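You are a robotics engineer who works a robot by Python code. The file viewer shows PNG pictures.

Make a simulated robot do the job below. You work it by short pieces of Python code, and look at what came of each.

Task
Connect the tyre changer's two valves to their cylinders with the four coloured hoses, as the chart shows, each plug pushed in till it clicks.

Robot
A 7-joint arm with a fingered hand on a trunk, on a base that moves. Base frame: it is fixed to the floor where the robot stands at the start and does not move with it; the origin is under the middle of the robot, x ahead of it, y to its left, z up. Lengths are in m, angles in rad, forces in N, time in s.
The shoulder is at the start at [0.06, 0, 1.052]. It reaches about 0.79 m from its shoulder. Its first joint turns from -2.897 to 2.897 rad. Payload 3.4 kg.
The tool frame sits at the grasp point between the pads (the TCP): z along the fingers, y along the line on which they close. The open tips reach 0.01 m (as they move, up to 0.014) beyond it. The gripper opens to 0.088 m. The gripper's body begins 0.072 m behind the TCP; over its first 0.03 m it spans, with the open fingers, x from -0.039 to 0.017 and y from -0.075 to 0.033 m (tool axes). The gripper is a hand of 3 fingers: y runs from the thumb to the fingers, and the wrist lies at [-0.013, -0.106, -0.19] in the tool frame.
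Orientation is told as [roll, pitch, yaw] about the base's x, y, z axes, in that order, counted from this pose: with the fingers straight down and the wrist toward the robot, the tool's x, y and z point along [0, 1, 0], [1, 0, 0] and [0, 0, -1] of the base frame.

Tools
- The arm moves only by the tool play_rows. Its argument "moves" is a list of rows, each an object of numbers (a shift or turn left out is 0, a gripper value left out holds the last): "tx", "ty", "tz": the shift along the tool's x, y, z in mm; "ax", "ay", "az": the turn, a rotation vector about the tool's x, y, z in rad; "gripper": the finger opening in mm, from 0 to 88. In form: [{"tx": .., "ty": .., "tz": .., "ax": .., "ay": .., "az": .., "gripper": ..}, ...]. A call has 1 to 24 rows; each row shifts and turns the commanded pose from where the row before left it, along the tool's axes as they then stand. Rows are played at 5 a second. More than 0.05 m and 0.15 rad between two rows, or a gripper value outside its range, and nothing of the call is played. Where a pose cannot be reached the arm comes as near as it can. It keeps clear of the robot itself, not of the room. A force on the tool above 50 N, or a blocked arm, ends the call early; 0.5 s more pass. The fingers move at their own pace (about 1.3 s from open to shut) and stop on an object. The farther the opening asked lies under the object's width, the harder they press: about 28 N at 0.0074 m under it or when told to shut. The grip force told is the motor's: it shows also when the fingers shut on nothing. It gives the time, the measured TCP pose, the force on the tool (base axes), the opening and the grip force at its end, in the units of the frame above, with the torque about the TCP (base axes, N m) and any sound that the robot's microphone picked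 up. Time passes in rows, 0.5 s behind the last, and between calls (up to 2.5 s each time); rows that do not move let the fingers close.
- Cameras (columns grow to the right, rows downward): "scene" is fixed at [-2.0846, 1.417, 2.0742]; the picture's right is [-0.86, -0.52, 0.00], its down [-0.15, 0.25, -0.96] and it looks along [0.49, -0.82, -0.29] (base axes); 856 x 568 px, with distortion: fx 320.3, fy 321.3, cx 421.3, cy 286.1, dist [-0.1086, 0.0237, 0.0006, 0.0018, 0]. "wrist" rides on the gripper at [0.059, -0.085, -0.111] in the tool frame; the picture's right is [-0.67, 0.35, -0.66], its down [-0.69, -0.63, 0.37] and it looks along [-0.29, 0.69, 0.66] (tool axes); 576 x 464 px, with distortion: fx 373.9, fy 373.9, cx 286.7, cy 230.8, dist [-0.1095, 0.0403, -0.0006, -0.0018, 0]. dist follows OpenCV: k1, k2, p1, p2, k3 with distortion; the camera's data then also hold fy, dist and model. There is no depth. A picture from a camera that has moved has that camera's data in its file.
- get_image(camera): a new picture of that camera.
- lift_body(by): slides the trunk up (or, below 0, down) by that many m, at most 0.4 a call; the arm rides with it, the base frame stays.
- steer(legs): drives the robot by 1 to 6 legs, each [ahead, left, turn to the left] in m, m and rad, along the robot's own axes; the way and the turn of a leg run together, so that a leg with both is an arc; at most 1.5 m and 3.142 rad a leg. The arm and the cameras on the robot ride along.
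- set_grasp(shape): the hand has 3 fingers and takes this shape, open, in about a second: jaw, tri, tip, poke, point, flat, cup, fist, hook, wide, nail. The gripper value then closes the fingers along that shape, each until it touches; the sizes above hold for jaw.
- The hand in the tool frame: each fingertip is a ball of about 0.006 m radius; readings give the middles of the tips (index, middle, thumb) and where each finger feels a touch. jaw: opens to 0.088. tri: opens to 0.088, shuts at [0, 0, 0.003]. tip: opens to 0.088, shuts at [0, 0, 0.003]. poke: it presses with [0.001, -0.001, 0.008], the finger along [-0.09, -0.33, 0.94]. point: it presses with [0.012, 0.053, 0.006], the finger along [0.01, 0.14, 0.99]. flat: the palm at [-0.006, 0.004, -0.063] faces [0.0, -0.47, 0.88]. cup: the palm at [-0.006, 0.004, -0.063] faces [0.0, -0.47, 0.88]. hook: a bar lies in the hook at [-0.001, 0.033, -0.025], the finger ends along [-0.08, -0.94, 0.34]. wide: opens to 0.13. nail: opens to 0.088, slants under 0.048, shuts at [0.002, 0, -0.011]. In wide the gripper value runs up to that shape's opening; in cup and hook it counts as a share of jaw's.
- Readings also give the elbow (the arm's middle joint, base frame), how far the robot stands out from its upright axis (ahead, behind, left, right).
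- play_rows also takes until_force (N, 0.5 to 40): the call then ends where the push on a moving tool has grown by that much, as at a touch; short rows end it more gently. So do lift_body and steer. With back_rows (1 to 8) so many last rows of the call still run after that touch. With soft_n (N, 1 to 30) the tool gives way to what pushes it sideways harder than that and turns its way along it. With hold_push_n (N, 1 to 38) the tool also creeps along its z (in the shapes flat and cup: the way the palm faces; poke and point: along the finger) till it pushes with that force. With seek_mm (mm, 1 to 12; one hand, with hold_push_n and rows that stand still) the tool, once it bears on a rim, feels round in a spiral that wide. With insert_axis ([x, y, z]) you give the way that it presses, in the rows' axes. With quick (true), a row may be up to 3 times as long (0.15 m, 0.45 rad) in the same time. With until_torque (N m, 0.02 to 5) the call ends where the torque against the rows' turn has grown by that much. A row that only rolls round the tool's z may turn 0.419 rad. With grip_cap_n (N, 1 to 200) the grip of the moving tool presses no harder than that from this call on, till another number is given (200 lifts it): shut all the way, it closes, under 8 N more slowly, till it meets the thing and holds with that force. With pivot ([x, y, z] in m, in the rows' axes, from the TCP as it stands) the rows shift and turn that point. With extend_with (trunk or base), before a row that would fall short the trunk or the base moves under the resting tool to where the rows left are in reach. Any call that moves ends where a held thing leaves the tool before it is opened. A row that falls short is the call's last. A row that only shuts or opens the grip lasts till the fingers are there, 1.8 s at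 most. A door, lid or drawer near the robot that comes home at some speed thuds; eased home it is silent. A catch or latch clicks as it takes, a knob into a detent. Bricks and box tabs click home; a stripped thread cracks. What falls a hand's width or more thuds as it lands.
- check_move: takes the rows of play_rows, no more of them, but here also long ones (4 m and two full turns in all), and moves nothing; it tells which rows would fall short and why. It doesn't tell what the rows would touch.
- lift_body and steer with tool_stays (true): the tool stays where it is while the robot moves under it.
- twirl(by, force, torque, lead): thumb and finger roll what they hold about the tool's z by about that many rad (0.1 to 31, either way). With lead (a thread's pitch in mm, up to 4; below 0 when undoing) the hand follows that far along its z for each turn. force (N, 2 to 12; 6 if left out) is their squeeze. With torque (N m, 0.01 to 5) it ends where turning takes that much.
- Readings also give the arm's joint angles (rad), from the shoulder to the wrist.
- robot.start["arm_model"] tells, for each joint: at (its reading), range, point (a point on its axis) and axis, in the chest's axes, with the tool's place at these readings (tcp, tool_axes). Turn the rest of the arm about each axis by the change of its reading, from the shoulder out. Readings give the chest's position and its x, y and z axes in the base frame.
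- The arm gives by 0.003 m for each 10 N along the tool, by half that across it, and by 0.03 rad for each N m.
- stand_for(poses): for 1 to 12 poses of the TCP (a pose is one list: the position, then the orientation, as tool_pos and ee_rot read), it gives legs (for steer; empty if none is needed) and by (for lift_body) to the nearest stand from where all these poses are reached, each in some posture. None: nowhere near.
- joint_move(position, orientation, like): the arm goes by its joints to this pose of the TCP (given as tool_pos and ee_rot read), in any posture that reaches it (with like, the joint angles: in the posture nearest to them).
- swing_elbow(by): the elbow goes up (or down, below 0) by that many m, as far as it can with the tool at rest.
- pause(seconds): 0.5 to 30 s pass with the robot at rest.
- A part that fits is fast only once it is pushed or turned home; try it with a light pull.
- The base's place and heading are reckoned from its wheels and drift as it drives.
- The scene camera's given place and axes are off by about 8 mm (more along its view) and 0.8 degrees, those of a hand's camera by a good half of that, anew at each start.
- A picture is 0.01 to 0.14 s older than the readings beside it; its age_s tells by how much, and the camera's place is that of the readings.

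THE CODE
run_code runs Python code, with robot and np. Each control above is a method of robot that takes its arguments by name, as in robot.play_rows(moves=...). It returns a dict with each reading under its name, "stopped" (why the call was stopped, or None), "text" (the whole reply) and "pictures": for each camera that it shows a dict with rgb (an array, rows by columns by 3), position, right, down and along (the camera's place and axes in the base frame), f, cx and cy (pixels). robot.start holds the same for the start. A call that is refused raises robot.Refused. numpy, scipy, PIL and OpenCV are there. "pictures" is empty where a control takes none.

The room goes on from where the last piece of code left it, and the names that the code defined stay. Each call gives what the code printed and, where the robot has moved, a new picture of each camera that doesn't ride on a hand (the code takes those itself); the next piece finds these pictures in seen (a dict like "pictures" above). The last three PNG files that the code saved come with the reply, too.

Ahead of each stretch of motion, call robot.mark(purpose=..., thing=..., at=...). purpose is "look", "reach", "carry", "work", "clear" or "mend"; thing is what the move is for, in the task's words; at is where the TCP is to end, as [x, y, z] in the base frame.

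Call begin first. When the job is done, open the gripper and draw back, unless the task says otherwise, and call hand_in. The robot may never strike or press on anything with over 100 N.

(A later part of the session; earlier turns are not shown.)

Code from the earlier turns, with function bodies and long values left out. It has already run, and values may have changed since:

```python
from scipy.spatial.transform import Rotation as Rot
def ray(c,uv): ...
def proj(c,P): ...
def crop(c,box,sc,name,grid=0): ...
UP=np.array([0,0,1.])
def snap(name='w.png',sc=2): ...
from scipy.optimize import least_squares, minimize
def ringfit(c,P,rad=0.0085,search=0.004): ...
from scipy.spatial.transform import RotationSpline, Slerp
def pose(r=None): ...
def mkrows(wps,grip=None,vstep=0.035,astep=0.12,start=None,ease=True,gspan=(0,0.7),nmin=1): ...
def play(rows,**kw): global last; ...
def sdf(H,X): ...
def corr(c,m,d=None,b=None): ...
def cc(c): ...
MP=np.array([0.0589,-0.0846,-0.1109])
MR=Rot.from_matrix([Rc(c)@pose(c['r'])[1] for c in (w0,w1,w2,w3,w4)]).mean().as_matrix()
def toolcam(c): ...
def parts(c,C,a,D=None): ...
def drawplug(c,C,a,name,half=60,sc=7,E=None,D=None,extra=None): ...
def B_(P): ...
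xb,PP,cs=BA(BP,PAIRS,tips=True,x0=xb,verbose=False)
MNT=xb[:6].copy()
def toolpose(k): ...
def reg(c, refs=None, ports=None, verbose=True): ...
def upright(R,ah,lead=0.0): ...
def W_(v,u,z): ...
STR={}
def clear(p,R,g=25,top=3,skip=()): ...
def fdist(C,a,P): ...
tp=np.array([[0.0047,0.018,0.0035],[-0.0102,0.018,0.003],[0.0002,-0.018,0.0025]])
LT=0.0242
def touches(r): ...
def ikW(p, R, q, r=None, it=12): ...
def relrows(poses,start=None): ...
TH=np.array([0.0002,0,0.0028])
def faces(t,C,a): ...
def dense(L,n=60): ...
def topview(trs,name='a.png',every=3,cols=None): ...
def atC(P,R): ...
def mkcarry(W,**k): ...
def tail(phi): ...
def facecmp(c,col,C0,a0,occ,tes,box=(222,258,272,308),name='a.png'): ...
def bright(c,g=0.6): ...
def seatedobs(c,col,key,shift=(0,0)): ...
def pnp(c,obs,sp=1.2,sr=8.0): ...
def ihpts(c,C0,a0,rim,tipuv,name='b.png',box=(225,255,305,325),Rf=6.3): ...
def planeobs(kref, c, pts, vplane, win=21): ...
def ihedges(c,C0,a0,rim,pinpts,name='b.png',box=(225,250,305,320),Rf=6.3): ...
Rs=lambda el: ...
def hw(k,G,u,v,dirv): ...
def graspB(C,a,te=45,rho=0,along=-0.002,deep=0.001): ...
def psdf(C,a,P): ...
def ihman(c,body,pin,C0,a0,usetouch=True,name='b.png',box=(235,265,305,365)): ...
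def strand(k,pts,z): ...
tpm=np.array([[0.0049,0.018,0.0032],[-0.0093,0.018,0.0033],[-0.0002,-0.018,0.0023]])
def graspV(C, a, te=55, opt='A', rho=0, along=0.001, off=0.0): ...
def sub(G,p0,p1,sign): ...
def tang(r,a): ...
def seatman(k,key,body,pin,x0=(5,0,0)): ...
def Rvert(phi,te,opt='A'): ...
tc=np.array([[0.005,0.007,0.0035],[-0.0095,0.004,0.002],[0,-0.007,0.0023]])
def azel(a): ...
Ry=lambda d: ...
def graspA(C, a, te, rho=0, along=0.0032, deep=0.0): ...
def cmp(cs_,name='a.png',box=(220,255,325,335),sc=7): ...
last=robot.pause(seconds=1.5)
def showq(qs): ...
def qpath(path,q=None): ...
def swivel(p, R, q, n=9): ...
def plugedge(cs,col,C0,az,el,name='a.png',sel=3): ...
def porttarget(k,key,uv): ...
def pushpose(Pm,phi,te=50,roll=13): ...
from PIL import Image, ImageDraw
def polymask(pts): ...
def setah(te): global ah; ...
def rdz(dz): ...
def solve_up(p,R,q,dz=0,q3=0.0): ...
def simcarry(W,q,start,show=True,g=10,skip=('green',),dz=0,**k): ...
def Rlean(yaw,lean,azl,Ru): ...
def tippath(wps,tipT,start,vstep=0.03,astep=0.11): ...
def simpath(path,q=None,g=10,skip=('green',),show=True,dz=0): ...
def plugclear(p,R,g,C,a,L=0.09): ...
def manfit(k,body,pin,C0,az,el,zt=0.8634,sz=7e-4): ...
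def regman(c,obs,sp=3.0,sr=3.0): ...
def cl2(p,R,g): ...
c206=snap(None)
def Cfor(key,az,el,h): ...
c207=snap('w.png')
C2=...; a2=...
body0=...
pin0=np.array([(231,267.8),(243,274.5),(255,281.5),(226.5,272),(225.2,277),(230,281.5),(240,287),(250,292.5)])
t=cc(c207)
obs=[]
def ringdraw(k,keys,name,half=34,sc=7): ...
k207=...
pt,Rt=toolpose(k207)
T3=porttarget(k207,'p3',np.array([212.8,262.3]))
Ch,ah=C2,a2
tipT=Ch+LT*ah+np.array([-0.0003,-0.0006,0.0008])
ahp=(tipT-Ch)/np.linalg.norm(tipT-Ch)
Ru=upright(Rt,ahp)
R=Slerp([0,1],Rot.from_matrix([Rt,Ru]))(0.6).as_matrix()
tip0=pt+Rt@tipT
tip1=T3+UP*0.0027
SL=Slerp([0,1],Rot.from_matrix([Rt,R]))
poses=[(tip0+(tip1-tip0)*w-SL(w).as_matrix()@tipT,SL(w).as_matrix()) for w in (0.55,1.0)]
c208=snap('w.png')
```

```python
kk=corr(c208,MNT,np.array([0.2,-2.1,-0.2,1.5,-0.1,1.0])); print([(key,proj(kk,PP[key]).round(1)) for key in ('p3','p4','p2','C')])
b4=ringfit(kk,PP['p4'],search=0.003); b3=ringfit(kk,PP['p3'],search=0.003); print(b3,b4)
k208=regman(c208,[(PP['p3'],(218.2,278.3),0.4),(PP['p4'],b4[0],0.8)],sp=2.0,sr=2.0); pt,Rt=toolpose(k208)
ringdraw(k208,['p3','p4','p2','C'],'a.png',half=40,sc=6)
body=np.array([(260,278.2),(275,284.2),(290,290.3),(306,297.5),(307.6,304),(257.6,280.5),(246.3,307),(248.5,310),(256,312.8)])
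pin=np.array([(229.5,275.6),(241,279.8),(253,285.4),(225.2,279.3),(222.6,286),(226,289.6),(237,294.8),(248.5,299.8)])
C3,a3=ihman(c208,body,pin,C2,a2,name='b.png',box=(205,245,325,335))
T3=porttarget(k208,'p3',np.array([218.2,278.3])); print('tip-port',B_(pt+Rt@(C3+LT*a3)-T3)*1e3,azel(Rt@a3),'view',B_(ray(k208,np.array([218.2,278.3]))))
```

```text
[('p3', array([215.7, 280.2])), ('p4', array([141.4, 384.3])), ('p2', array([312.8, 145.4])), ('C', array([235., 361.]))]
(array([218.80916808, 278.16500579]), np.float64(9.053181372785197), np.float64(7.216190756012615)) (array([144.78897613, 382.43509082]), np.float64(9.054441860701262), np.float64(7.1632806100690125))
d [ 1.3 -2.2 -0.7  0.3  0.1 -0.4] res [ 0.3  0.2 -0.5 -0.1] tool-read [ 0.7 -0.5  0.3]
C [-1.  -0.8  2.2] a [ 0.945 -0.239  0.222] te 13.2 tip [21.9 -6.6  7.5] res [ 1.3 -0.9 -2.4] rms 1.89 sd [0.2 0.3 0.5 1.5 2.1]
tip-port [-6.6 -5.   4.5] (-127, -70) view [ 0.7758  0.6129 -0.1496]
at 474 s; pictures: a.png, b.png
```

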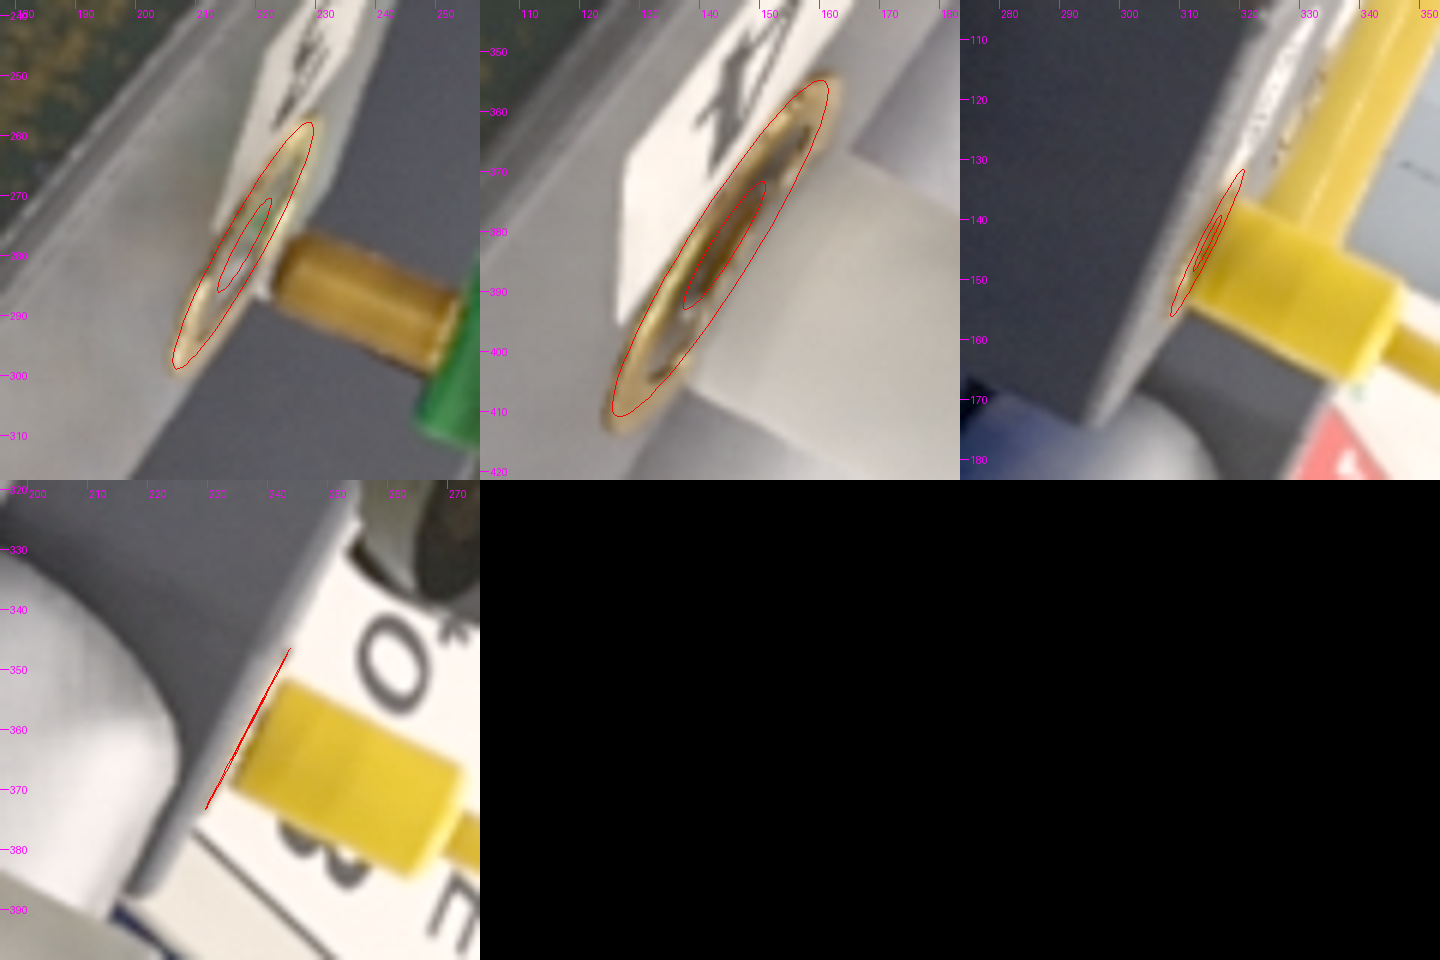

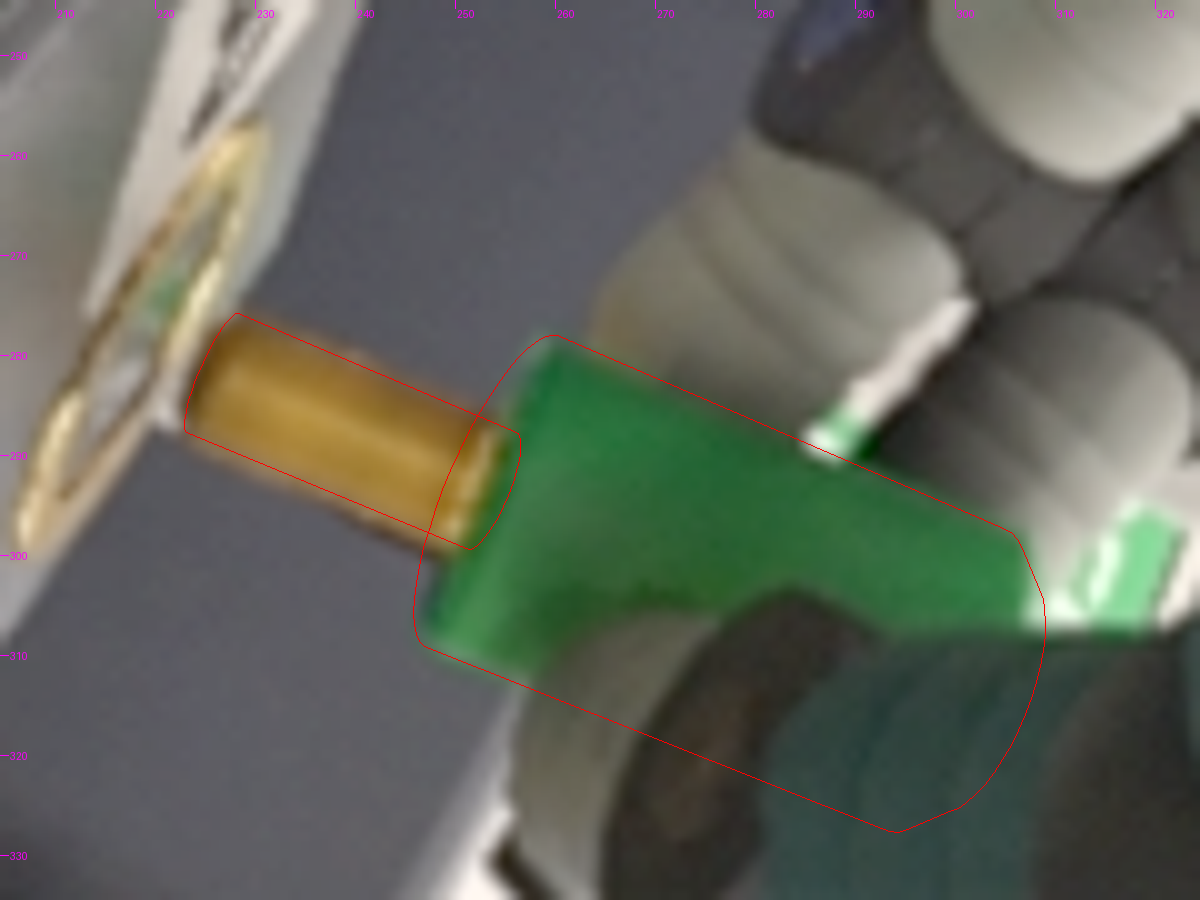

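```python
def ihcon(c,body,pin,C0,a0,face=0.0,sface=3.0,dists=(0.0096,0.0104,0.0112)):
    t=toolcam(c); tps=np.array(c['r']['fingertips']); tcs=touches(c['r'])
    e2=np.array([0,1.,0]); e2=e2-a0*(e2@a0); e2/=np.linalg.norm(e2); e3=np.cross(a0,e2)
    def mk(x): a=a0+np.radians(x[3])*e2+np.radians(x[4])*e3; return C0+x[:3]*1e-3,a/np.linalg.norm(a)
    def res(x):
        C,a=mk(x); hb,hp=parts(t,C,a); v=C+0.0116*a-t['position']; v/=np.linalg.norm(v)
        o=list(sdf(hb,body)/0.9)+list(sdf(hp,pin)/1.2)+[(np.degrees(np.arcsin(v@a))-face)/sface]
        o+=[(fdist(C,a,P)-d)/8e-4 for P,d,T in zip(tps,dists,tcs) if T is not None]
        return np.array(o)
    o=least_squares(res,np.zeros(5),jac=lambda x:np.array([(res(x+0.03*e)-res(x-0.03*e))/0.06 for e in np.eye(5)]).T); C,a=mk(o.x)
    print('C',(C*1e3).round(1),'a',a.round(3),'te',np.degrees(np.arctan2(a[2],abs(a[0]))).round(1),'tip',((C+a*LT)*1e3).round(1),'res',o.fun[-4:].round(1)); return C,a
C3,a3=ihcon(c208,body,pin,C2,a2,face=-1)
ihcon(c206,body0,pin0,np.array([-0.001,0.0004,0.0024]),np.array([0.936,-0.027,0.352]),face=-3)
k208=regman(c208,[(PP['p3'],(218.5,278.2),0.4),(PP['p4'],b4[0],0.6),(PP['p2'],(313.6,145.6),0.9),(PP['C'],(235.9,361.2),1.2)]); pt,Rt=toolpose(k208)
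T3=porttarget(k208,'p3',np.array([218.5,278.2])); print('tip-port',B_(pt+Rt@(C3+LT*a3)-T3)*1e3,azel(Rt@a3))
```

```text
C [-1.2 -0.2  3. ] a [ 0.896 -0.109  0.431] te 25.7 tip [20.5 -2.8 13.5] res [-0.2 -0.7  0.5  0.3]
C [-0.5  0.5  2.3] a [ 0.93  -0.032  0.366] te 21.5 tip [22.  -0.3 11.2] res [0.1 0.5 0.6 0.4]
d [ 1.5 -2.7 -0.8  1.   0.1  2.6] res [-0.3  0.8 -0.1 -0.4  0.8 -1.   0.6 -0.8] tool-read [ 0.5 -0.7  0.3]
tip-port [-1.1 -0.9  3. ] (-92, -83)
at 474 s; pictures: none, as the robot has not moved
```

```python
Ch,ah=C3,a3; tipT=Ch+LT*ah
Ru=upright(Rt,ah); SL=Slerp([0,1],Rot.from_matrix([Rt,Ru]))
tg=[(T3+UP*0.0018,0.2),(T3-UP*0.0002,0.35),(T3-UP*0.0025,0.55),(T3-UP*0.005,0.75),(T3-UP*0.0075,0.85)]
poses=[(P-SL(w).as_matrix()@tipT,SL(w).as_matrix()) for P,w in tg]
play(relrows(poses,start=(pt,Rt)),until_force=7)
c209=snap('w.png')
crop(bright(c209),(200,250,325,335),9,'a.png',5)
```

```text
stopped stopped in row 5: the force on the tool changed by as much as was asked; the commanded pose now lies on the row's line, as far along as the tool got
time_s 477.7
tool_pos [0.9133, -0.0958, 0.9279]
ee_rot [-1.119, -0.074, 1.943]
contact_force [-0.3, 0.5, -1.0]
moment [-0.01, 0.01, 0.04]
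finger_gap 0.0096
grasp_force 15.1
fingertips [[0.0042, 0.0081, 0.0034], [-0.0098, 0.0108, 0.002], [-0.0004, -0.0099, 0.0016]]
joint angles [0.482, 0.621, -0.157, 1.906, -1.58, -1.309, -0.576]
elbow [0.6109, -0.1722, 1.2478]
   touch: [[0.004, 0.0058, 0.004], [-0.0089, 0.0083, 0.0024], [-0.0012, -0.0063, 0.002]]
   joints allow a turn about the tool's z of: [6.283, -5.585]
   robot x, y, heading: [0.3829, -0.1507, 0.276]
   chest position: [0.3799, -0.1469, 1.0547]
   stopped in row 5: the force on the tool changed by as much as was asked; the commanded pose now lies on the row's line, as far along as the tool got
at 478 s; pictures: scene, w.png, a.png
```

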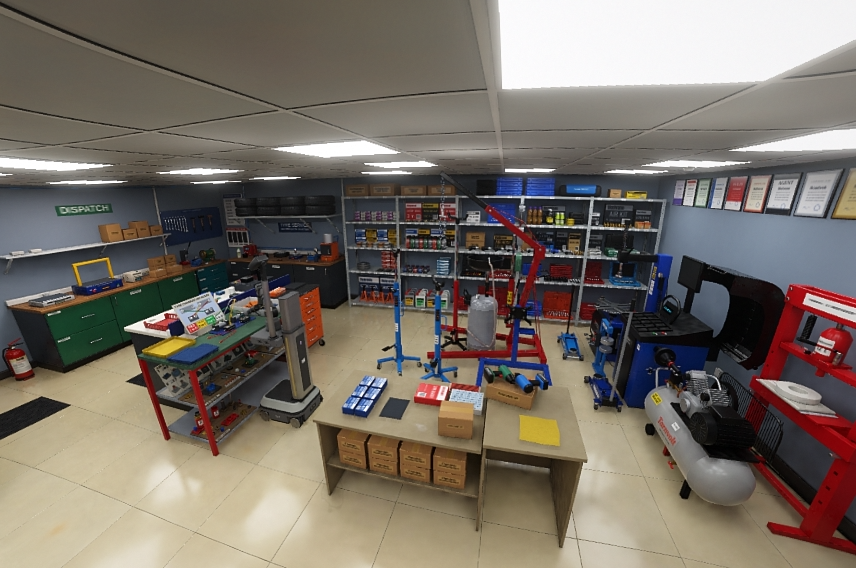

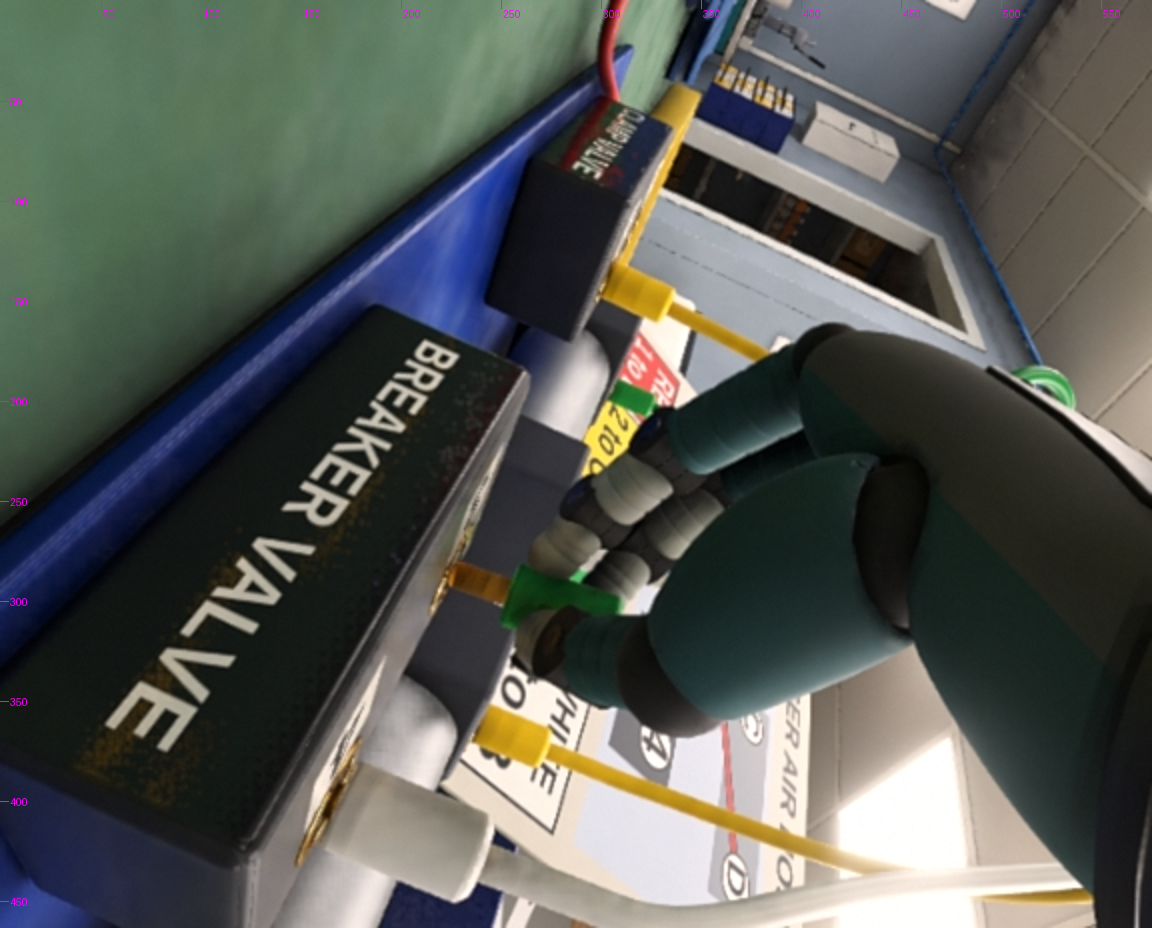

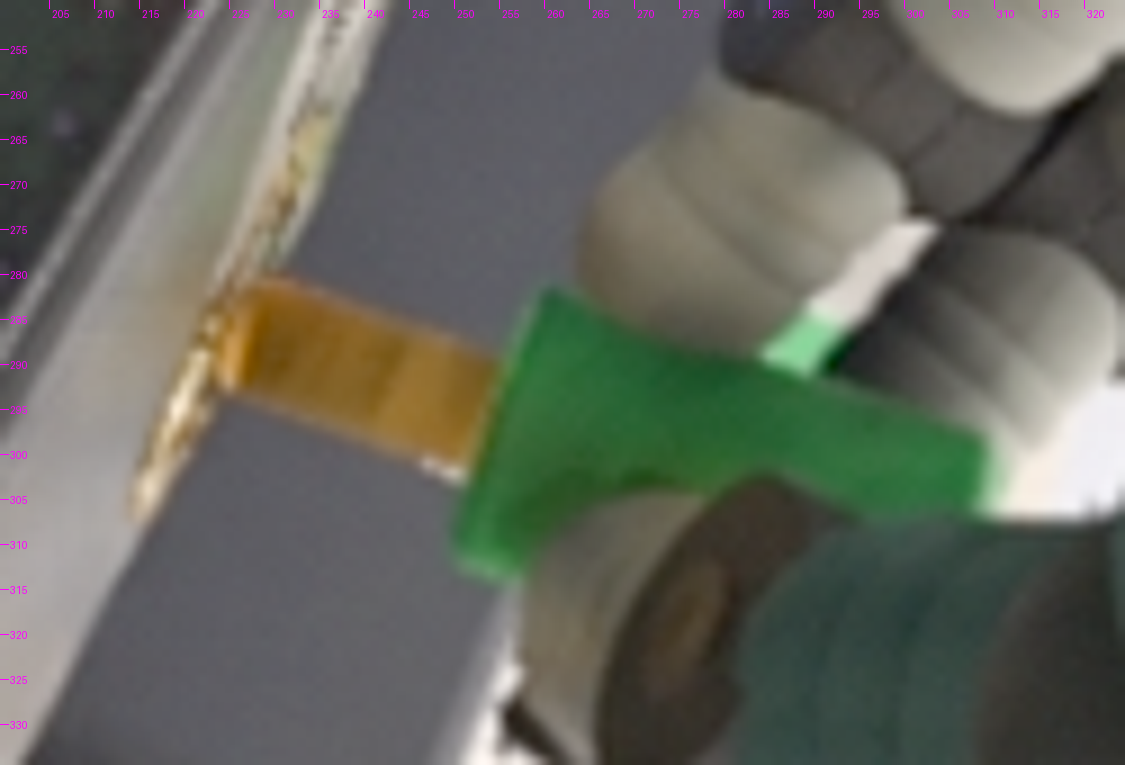

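```python
kk=corr(c209,MNT,np.array([1.5,-2.7,-0.8,1.0,0.1,2.6])); print([(key,proj(kk,PP[key]).round(1)) for key in ('p3','p4','p2','C')])
ringdraw(kk,['p3','p4','p2','C','A'],'a.png',half=40,sc=6)
body=np.array([(260.5,281.2),(275,286.5),(290,291),(307,297.3),(309.2,303),(258.5,283.5),(249.7,309),(251.5,312),(256,314)])
pin=np.array([(231,280.4),(243,284.6),(254.5,289),(226.5,293.8),(238,297.5),(246,300.3)])
C4,a4=ihcon(c209,body,pin,C3,a3,face=2,dists=(0.0096,0.0104,0.0105))
p_,R_=toolpose(kk); print('tip-port',B_(p_+R_@(C4+LT*a4)-PP['p3'])*1e3,azel(R_@a4),proj(kk,p_+R_@(C4+LT*a4)))
drawplug(toolcam(c209),C4,a4,'b.png')
```

```text
[('p3', array([225.3, 283. ])), ('p4', array([165.6, 396.8])), ('p2', array([302.4, 138.2])), ('C', array([237.7, 359.4]))]
C [-2.6  0.2  3.4] a [ 0.86  -0.124  0.494] te 29.9 tip [18.2 -2.8 15.4] res [-0.4 -0.5 -0.6 -0.3]
tip-port [3.1 1.1 0.5] (-29, -85) [225.70913673 285.94986375]
at 478 s; pictures: a.png, b.png
```

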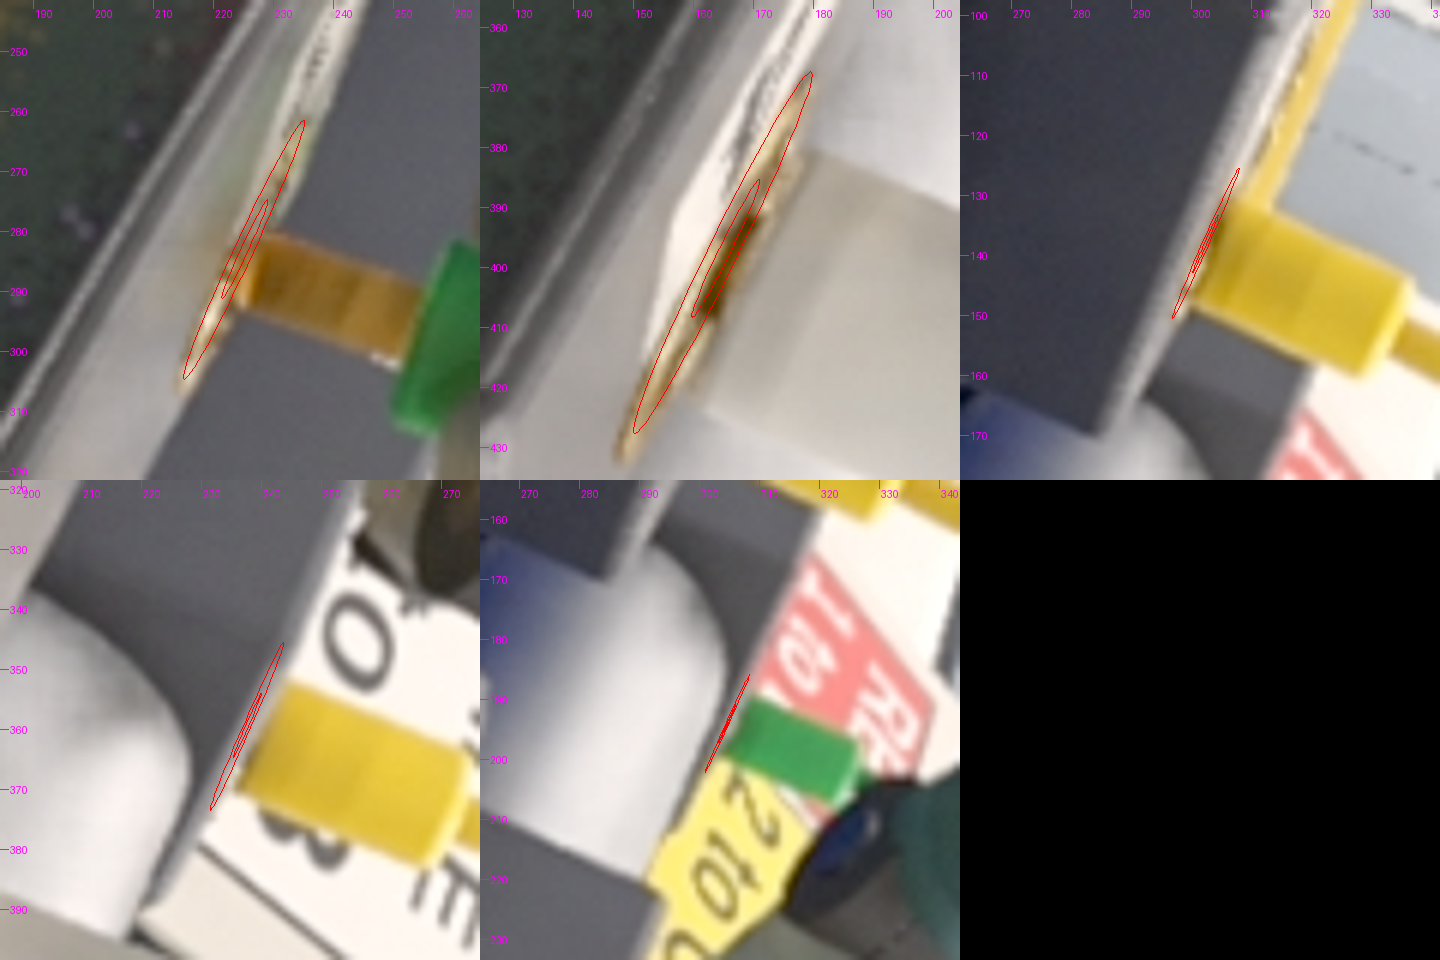

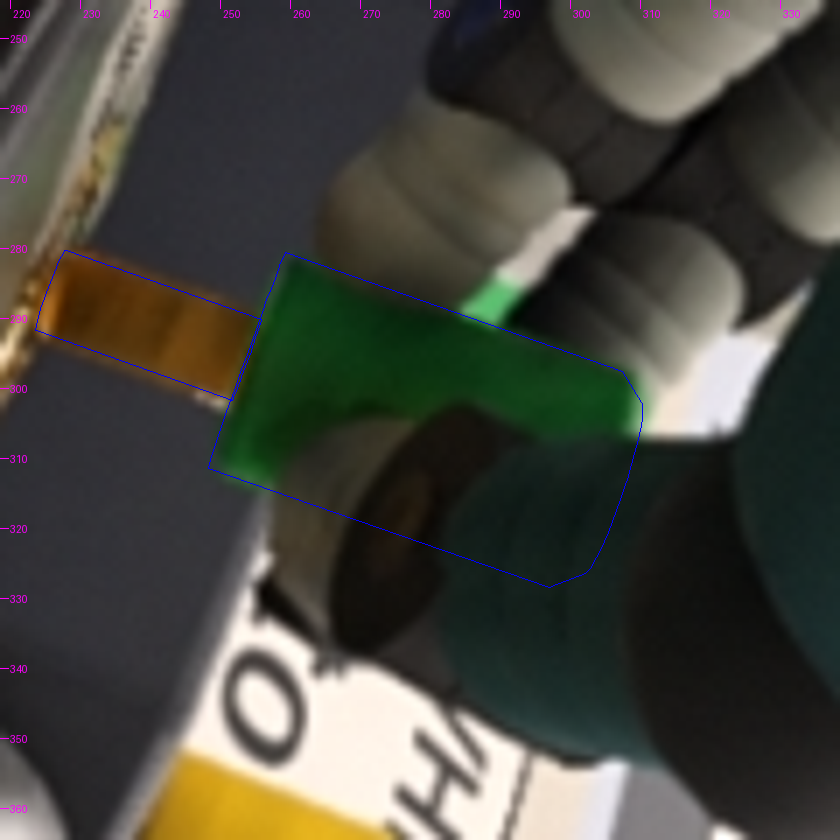

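```python
def pincen(c,x0=231,x1=249,y0=270,y1=315):
    im=c['rgb'][y0:y1,x0:x1].astype(float); w=np.clip((im[...,0]-im[...,2])/(im.sum(2)+20)-0.12,0,0.2)*(im[...,0]>im[...,1]); return y0+(w.sum(1)@np.arange(y1-y0))/w.sum()
c210=snap(None); s=pincen(c210)-pincen(c209); print('pin shift px',s,c210.get('age_s'))
pt,Rt=pose(); kcreep=np.clip(s/1.75,0,5)*1e-3
Ch,ah=C4,a4; tipT=Ch+LT*ah; nn=np.array([-0.5,0,0.866])
dl=W_(-0.0033,-0.0016,0)-Rt@nn*kcreep; dl[2]=0
tip0=pt+Rt@tipT; Ru=upright(Rt,ah); SL=Slerp([0,1],Rot.from_matrix([Rt,Ru]))
tg=[(dl*0.5+UP*0.0009,0.5),(dl+UP*0.0007,0.9),(dl-UP*0.0012,0.9),(dl-UP*0.0035,0.9),(dl-UP*0.006,0.9),(dl-UP*0.008,0.9)]
poses=[(tip0+P-SL(w).as_matrix()@tipT,SL(w).as_matrix()) for P,w in tg]
if s<8: play(relrows(poses,start=(pt,Rt)),until_force=7)
c211=snap('w.png')
cmp([c210,c211],box=(205,255,325,335),sc=6)
```

```text
pin shift px -2.441082153901448 0.03
stopped stopped in row 5: the held thing left the tool; the commanded pose is now the measured one
time_s 479.7
tool_pos [0.9134, -0.099, 0.928]
ee_rot [-1.057, -0.127, 1.937]
contact_force [0.2, 0.7, 0.0]
moment [0.0, 0.0, -0.01]
finger_gap 0.0057
grasp_force 11.7
fingertips [[0.0048, 0.006, 0.0025], [-0.0089, 0.0072, 0.0024], [0.001, -0.003, -0.0005]]
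joint angles [0.485, 0.63, -0.168, 1.871, -1.618, -1.328, -0.466]
elbow [0.6119, -0.1706, 1.2422]
   joints allow a turn about the tool's z of: [6.283, -5.585]
   robot x, y, heading: [0.3829, -0.1507, 0.276]
   chest position: [0.3798, -0.1469, 1.0549]
   stopped in row 5: the held thing left the tool; the commanded pose is now the measured one
at 480 s; pictures: scene, w.png, a.png
```

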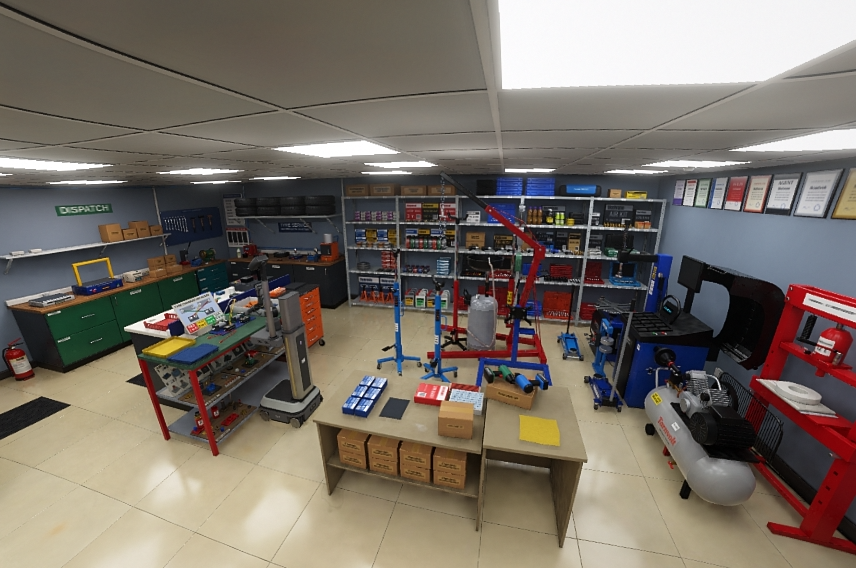

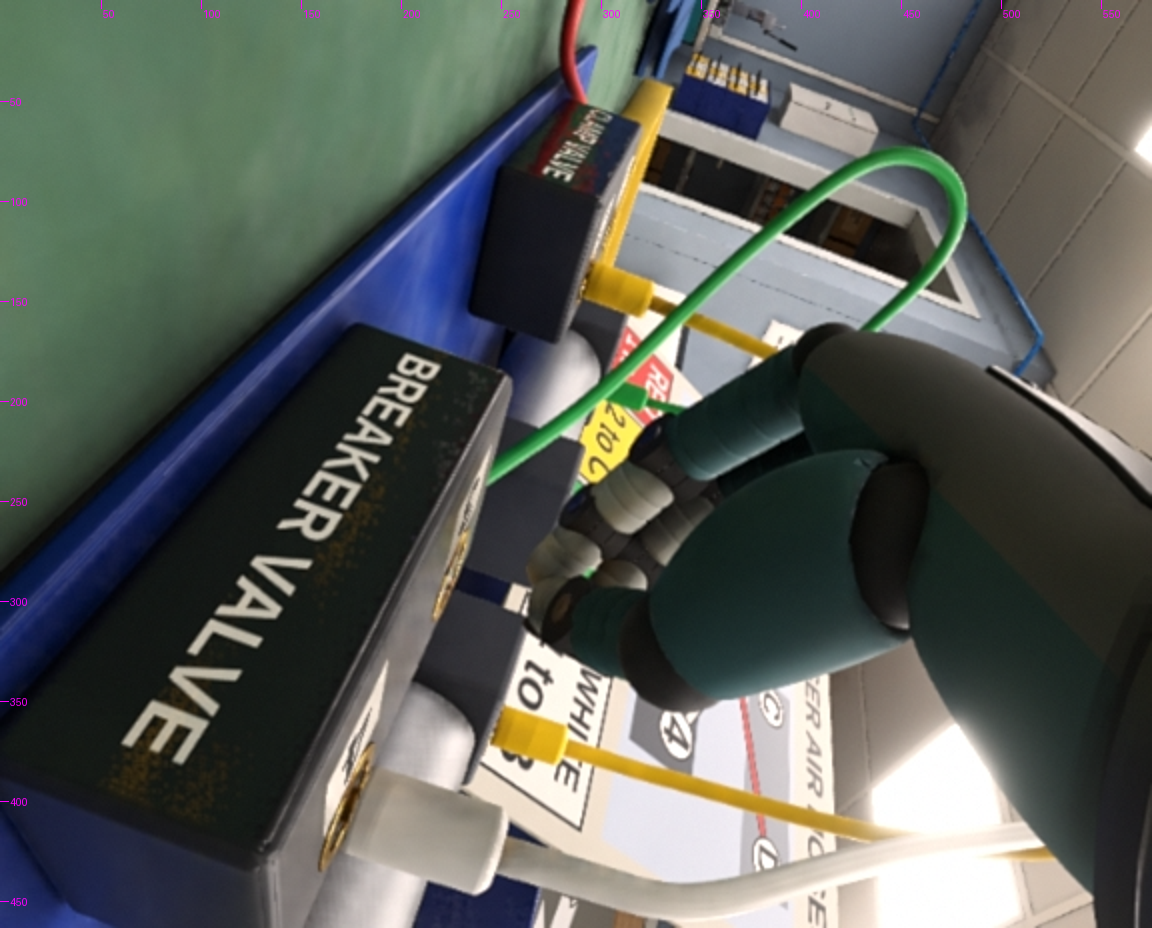

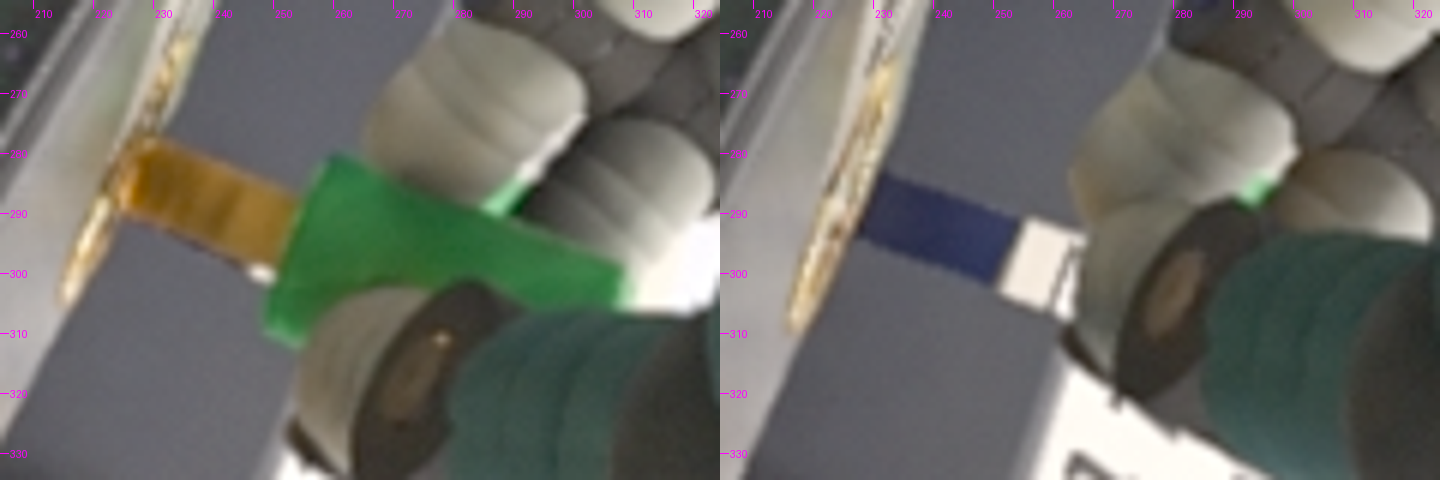

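```python
import inspect
k212=snap('w212.png')
s=robot.get_image(camera='scene')['pictures']['scene']
crop(s,(205,280,275,345),12,'s212.png',10)
print(last['text'])
p,R=pose(); print(B_(p),R.round(2)); print(B_(k212['position']))
```

```text
time_s: 479.7
tool_pos: [0.9134, -0.099, 0.928]
ee_rot: [-1.057, -0.127, 1.937]
contact_force: [0.2, 0.7, 0.0]
moment: [0.0, 0.0, -0.01]
finger_gap: 0.0057
grasp_force: 11.7
shape: jaw
fingertips: [[0.0048, 0.006, 0.0025], [-0.0089, 0.0072, 0.0024], [0.001, -0.003, -0.0005]]
joint angles: [0.485, 0.63, -0.168, 1.871, -1.618, -1.328, -0.466]
elbow: [0.6119, -0.1706, 1.2422]
joints allow a turn about the tool's z of: [6.283, -5.585]
trunk travel left (down, up): [-0.528, 0.062]
robot x, y, heading: [0.3829, -0.1507, 0.276]
stands out: [0.543, 0.273, 0.261, 0.291]
chest position: [0.3798, -0.1469, 1.0549]
chest axes: [[0.9613, 0.2756, 0.0002], [-0.2756, 0.9613, -0.0002], [-0.0003, 0.0001, 1.0]]
stopped in row 5: the held thing left the tool; the commanded pose is now the measured one
[ 0.8507 -0.3469  0.928 ] [[-0.5  -0.36  0.79]
 [-0.07  0.93  0.37]
 [-0.86  0.13 -0.49]]
[ 0.735  -0.4404  0.9221]
at 480 s; pictures: w212.png, s212.png
```

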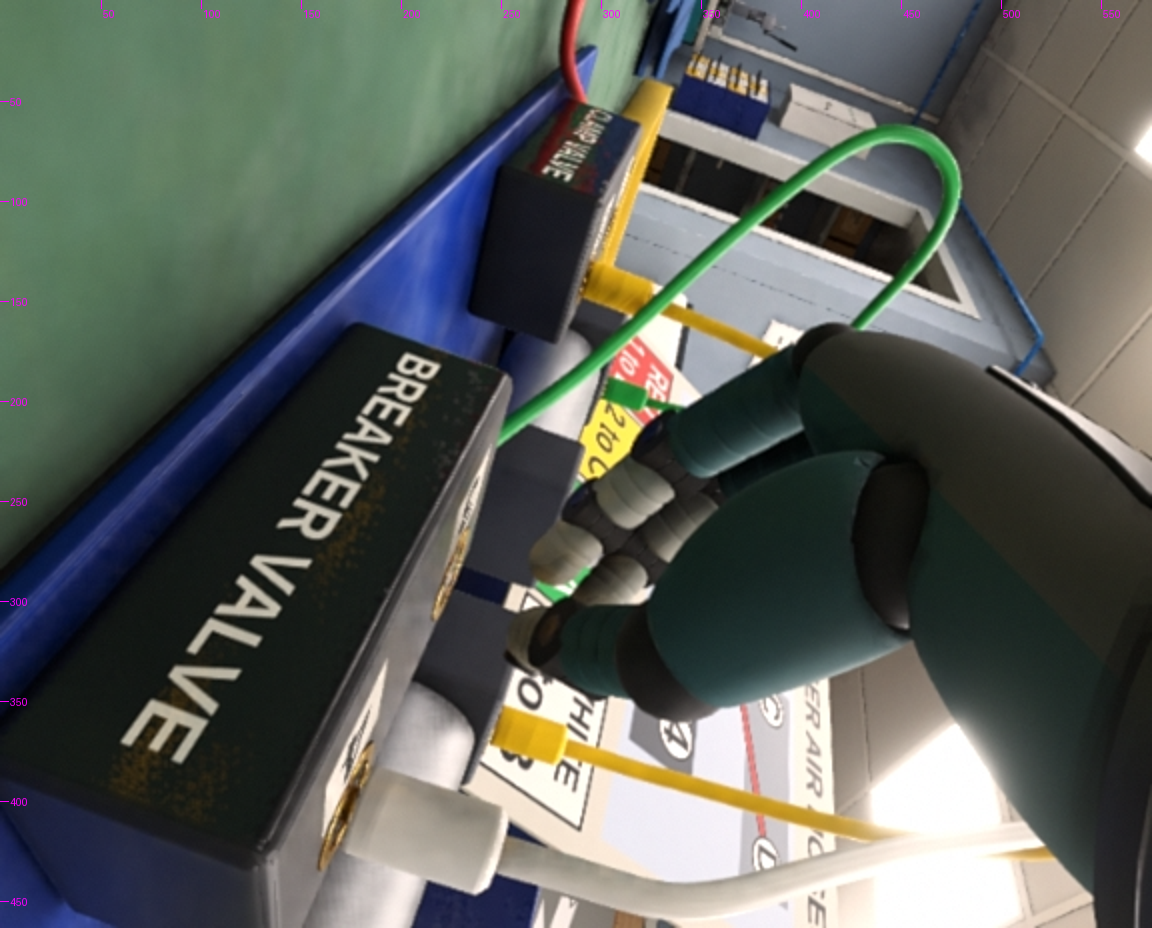

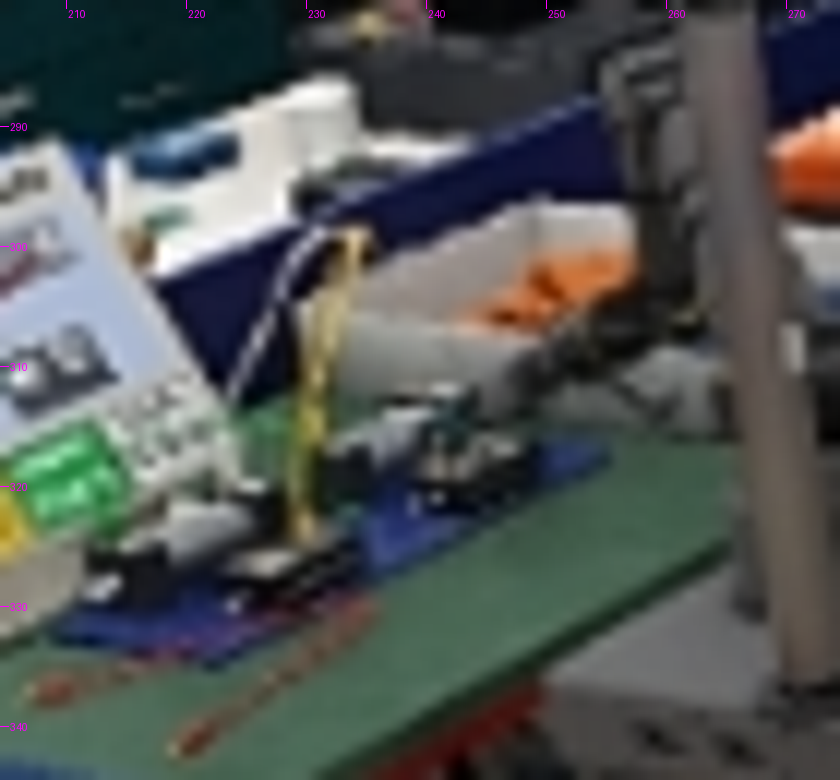

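```python
print(tp,tpm,tc,TH,LT)
for k in STR: print(k,STR[k][1],np.round([B_(x) for x in STR[k][0]],3).tolist())
```

```text
[[ 0.0047  0.018   0.0035]
 [-0.0102  0.018   0.003 ]
 [ 0.0002 -0.018   0.0025]] [[ 0.0049  0.018   0.0032]
 [-0.0093  0.018   0.0033]
 [-0.0002 -0.018   0.0023]] [[ 0.005   0.007   0.0035]
 [-0.0095  0.004   0.002 ]
 [ 0.     -0.007   0.0023]] [0.0002 0.     0.0028] 0.0242
y2plug 0.007 [[0.856, -0.2, 0.905], [0.856, -0.2, 0.927]]
yCplug 0.007 [[0.959, -0.319, 0.927], [0.959, -0.319, 0.949]]
w4plug 0.007 [[0.855, -0.4, 0.905], [0.855, -0.4, 0.93]]
yellow 0.003 [[0.856, -0.2, 0.93], [0.848, -0.211, 1.019], [0.843, -0.233, 1.075], [0.848, -0.259, 1.11], [0.862, -0.284, 1.125], [0.885, -0.306, 1.118], [0.912, -0.319, 1.089], [0.938, -0.324, 1.038], [0.958, -0.319, 0.952]]
wBplug 0.007 [[0.96, -0.229, 0.926], [0.96, -0.229, 0.952]]
white 0.003 [[0.856, -0.4, 0.93], [0.856, -0.4, 0.99], [0.865, -0.38, 1.06], [0.88, -0.33, 1.11], [0.91, -0.28, 1.11], [0.945, -0.245, 1.05], [0.958, -0.231, 0.98], [0.959, -0.23, 0.95]]
gAplug 0.007 [[0.96, -0.11, 0.927], [0.96, -0.11, 0.952]]
green 0.003 [[0.96, -0.11, 0.95], [0.95, -0.12, 0.99], [0.915, -0.15, 1.025], [0.865, -0.185, 1.02], [0.815, -0.19, 0.985], [0.795, -0.14, 0.935], [0.79, -0.08, 0.9], [0.79, -0.03, 0.875]]
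at 480 s; pictures: none, as the robot has not moved
```

```python
K212=cc(k212)
hp212=np.array([(251,217),(275,197),(300,177),(325,155),(350,133),(375,111),(400,89),(425,72),(450,66),(470,76),(477,93),(470,120),(450,143),(430,163)],float)
for vend in (0.885,0.9):
    A_=PP['A']; E_=W_(vend,-0.35,0.88); n=np.cross(E_-A_,UP); n/=np.linalg.norm(n)
    print(vend,[B_(K212['position']+d*((A_-K212['position'])@n/(d@n))).round(3).tolist() for d in ray(K212,hp212)])
print(B_(K212['position']))
def camat(p,R):
    o=dict(k212); o.update(position=p+R@MP,right=R@MR[0],down=R@MR[1],along=R@MR[2]); return corr(o,MNT)
p,R=pose()
for nm,(P,phi,te) in dict(a=(W_(0.83,-0.32,0.985),185,45),b=(W_(0.84,-0.31,0.98),175,55),c=(W_(0.82,-0.30,0.97),185,40)).items():
    Rr=Rvert(phi,te); k=camat(P,Rr); c=B_(k['position']); s=(c[2]-0.9047)/(0.87-c[0]); 
    print(nm,c,'sees z .875 from v',0.87+0.03/s,proj(k,W_(0.895,-0.35,0.875)).round(),clear(P,Rr,25,3,('green',)))
    q,e,er,_=ikW(P,Rr,last['joint angles'],it=60); print(q.round(2),e,er)
```

```text
0.885 [[0.927, -0.214, 0.894], [0.947, -0.15, 0.904], [0.978, -0.05, 0.921], [1.036, 0.137, 0.949], [1.173, 0.58, 1.015], [1.898, 2.919, 1.363], [-0.09, -3.497, 0.408], [0.477, -1.667, 0.667], [0.573, -1.358, 0.686], [0.564, -1.386, 0.626], [0.476, -1.67, 0.491], [-0.319, -4.234, -0.488], [1.718, 2.338, 1.915], [1.176, 0.588, 1.269]]
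0.9 [[0.936, -0.203, 0.893], [0.951, -0.144, 0.904], [0.972, -0.06, 0.921], [1.007, 0.081, 0.946], [1.072, 0.345, 0.993], [1.238, 1.013, 1.112], [2.512, 6.161, 2.028], [-0.046, -4.173, 0.15], [0.386, -2.424, 0.414], [0.358, -2.54, 0.266], [-0.053, -4.199, -0.394], [2.079, 4.412, 2.725], [1.212, 0.908, 1.404], [1.073, 0.349, 1.188]]
[ 0.732  -0.4443  0.92  ]
a [ 0.7145 -0.4189  1.0211] sees z .875 from v 0.9100773195876288 [ 75. 360.] [(np.float64(50.8), 'white', 'thenar'), (np.float64(64.0), 'yellow', 'middle'), (np.float64(70.6), 'w4plug', 'thumb')]
[ 0.2   0.34 -0.36  1.91 -1.91 -1.2  -0.01] 1.249000902703301e-16 3.6918515968119466e-16
b [ 0.7172 -0.388   1.037 ] sees z .875 from v 0.9046485260770976 [107. 381.] [(np.float64(49.0), 'yellow', 'palm'), (np.float64(53.4), 'white', 'thenar'), (np.float64(67.2), 'V34', 'thumb')]
[ 0.01  0.33 -0.48  1.89 -1.95 -1.08  0.31] 3.449963341299892e-16 1.0543928224327222e-16
c [ 0.7019 -0.3991  0.9951] sees z .875 from v 0.9257853982300884 [ 60. 400.] [(np.float64(57.0), 'yellow', 'middle'), (np.float64(57.6), 'V34', 'thumb'), (np.float64(70.8), 'sp34', 'thumb')]
[ 0.27  0.3  -0.26  2.06 -1.8  -1.13 -0.2 ] 2.063081476116683e-16 4.586543685384101e-16
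at 480 s; pictures: none, as the robot has not moved
```

```python
P=W_(0.822,-0.345,0.985); Rr=Rvert(172,55)
p,R=pose()
rows=mkrows([(P,Rr)],grip=22,vstep=0.02,astep=0.1,gspan=(0.3,1))
q=simpath(mkrows.path,g=22)
k=camat(P,Rr); print(B_(k['position']),proj(k,[W_(0.89,-0.30,0.875),W_(0.85,-0.25,0.92),PP['p3']]).round())
```

```text
[ 0.8488 -0.3468  0.9319] [ 0.47  0.6  -0.18  1.89 -1.63 -1.3  -0.43] 0.0 0.0 dq 0.04 [(17.5, 'V34', 'thumb'), (18.7, 'w4plug', 'thumb')]
[ 0.8451 -0.3466  0.9392] [ 0.45  0.54 -0.19  1.91 -1.66 -1.26 -0.35] 0.0 0.0 dq 0.08 [(22.8, 'w4plug', 'thumb'), (25.0, 'V34', 'thumb')]
[ 0.8407 -0.3463  0.9479] [ 0.42  0.48 -0.21  1.93 -1.71 -1.21 -0.24] 0.0 0.0 dq 0.11 [(27.7, 'w4plug', 'thumb'), (28.4, 'white', 'thumb')]
[ 0.8364 -0.346   0.9565] [ 0.38  0.42 -0.23  1.94 -1.77 -1.16 -0.12] 0.0 0.0 dq 0.12 [(31.4, 'white', 'thumb'), (33.5, 'w4plug', 'thumb')]
[ 0.832  -0.3457  0.9651] [ 0.35  0.37 -0.25  1.94 -1.84 -1.12  0.01] 0.0 0.0 dq 0.13 [(34.3, 'white', 'thumb'), (40.8, 'w4plug', 'thumb')]
[ 0.8277 -0.3454  0.9738] [ 0.32  0.32 -0.27  1.94 -1.92 -1.09  0.14] 0.0 0.0 dq 0.13 [(37.4, 'white', 'thumb'), (48.9, 'w4plug', 'thumb')]
[ 0.824  -0.3451  0.9811] [ 0.29  0.29 -0.28  1.92 -1.99 -1.07  0.26] 0.0 0.0 dq 0.12 [(40.3, 'white', 'thumb'), (56.2, 'w4plug', 'thumb')]
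[ 0.822 -0.345  0.985] [ 0.27  0.28 -0.28  1.91 -2.03 -1.06  0.32] 0.0 0.0 dq 0.06 [(41.9, 'white', 'thumb'), (60.3, 'w4plug', 'thumb')]
[ 0.6953 -0.4165  1.042 ] [[184. 274.]
 [249. 190.]
 [161. 312.]]
at 480 s; pictures: none, as the robot has not moved
```

```python
robot.mark(purpose='mend',thing='green hose: find the dropped plug',at=[float(x) for x in P])
play(rows)
c213=snap('w213.png')
k213=reg(c213)
```

```text
stopped None
time_s 482.6
tool_pos [0.886, -0.1045, 0.9856]
ee_rot [-0.613, 0.006, 1.712]
contact_force [-0.6, -0.3, -0.2]
moment [0.02, -0.01, 0.02]
finger_gap 0.0217
grasp_force 0.0
fingertips [[0.0044, 0.0172, 0.0033], [-0.0089, 0.0169, 0.0027], [0.0, -0.0172, 0.0031]]
joint angles [0.271, 0.279, -0.283, 1.901, -2.035, -1.058, 0.332]
elbow [0.5402, -0.1412, 1.2962]
   joints allow a turn about the tool's z of: [6.283, -4.189]
   robot x, y, heading: [0.3829, -0.1507, 0.276]
   chest position: [0.3798, -0.1468, 1.0549]
reg [-0.2 -1.  -0.5 -2.8 -1.2  0.1] [96, 35, 45, 48] 0 tool [ 0.8869 -0.1053  0.986 ] read [ 0.886  -0.1045  0.9856]
at 483 s; pictures: scene, w213.png
```

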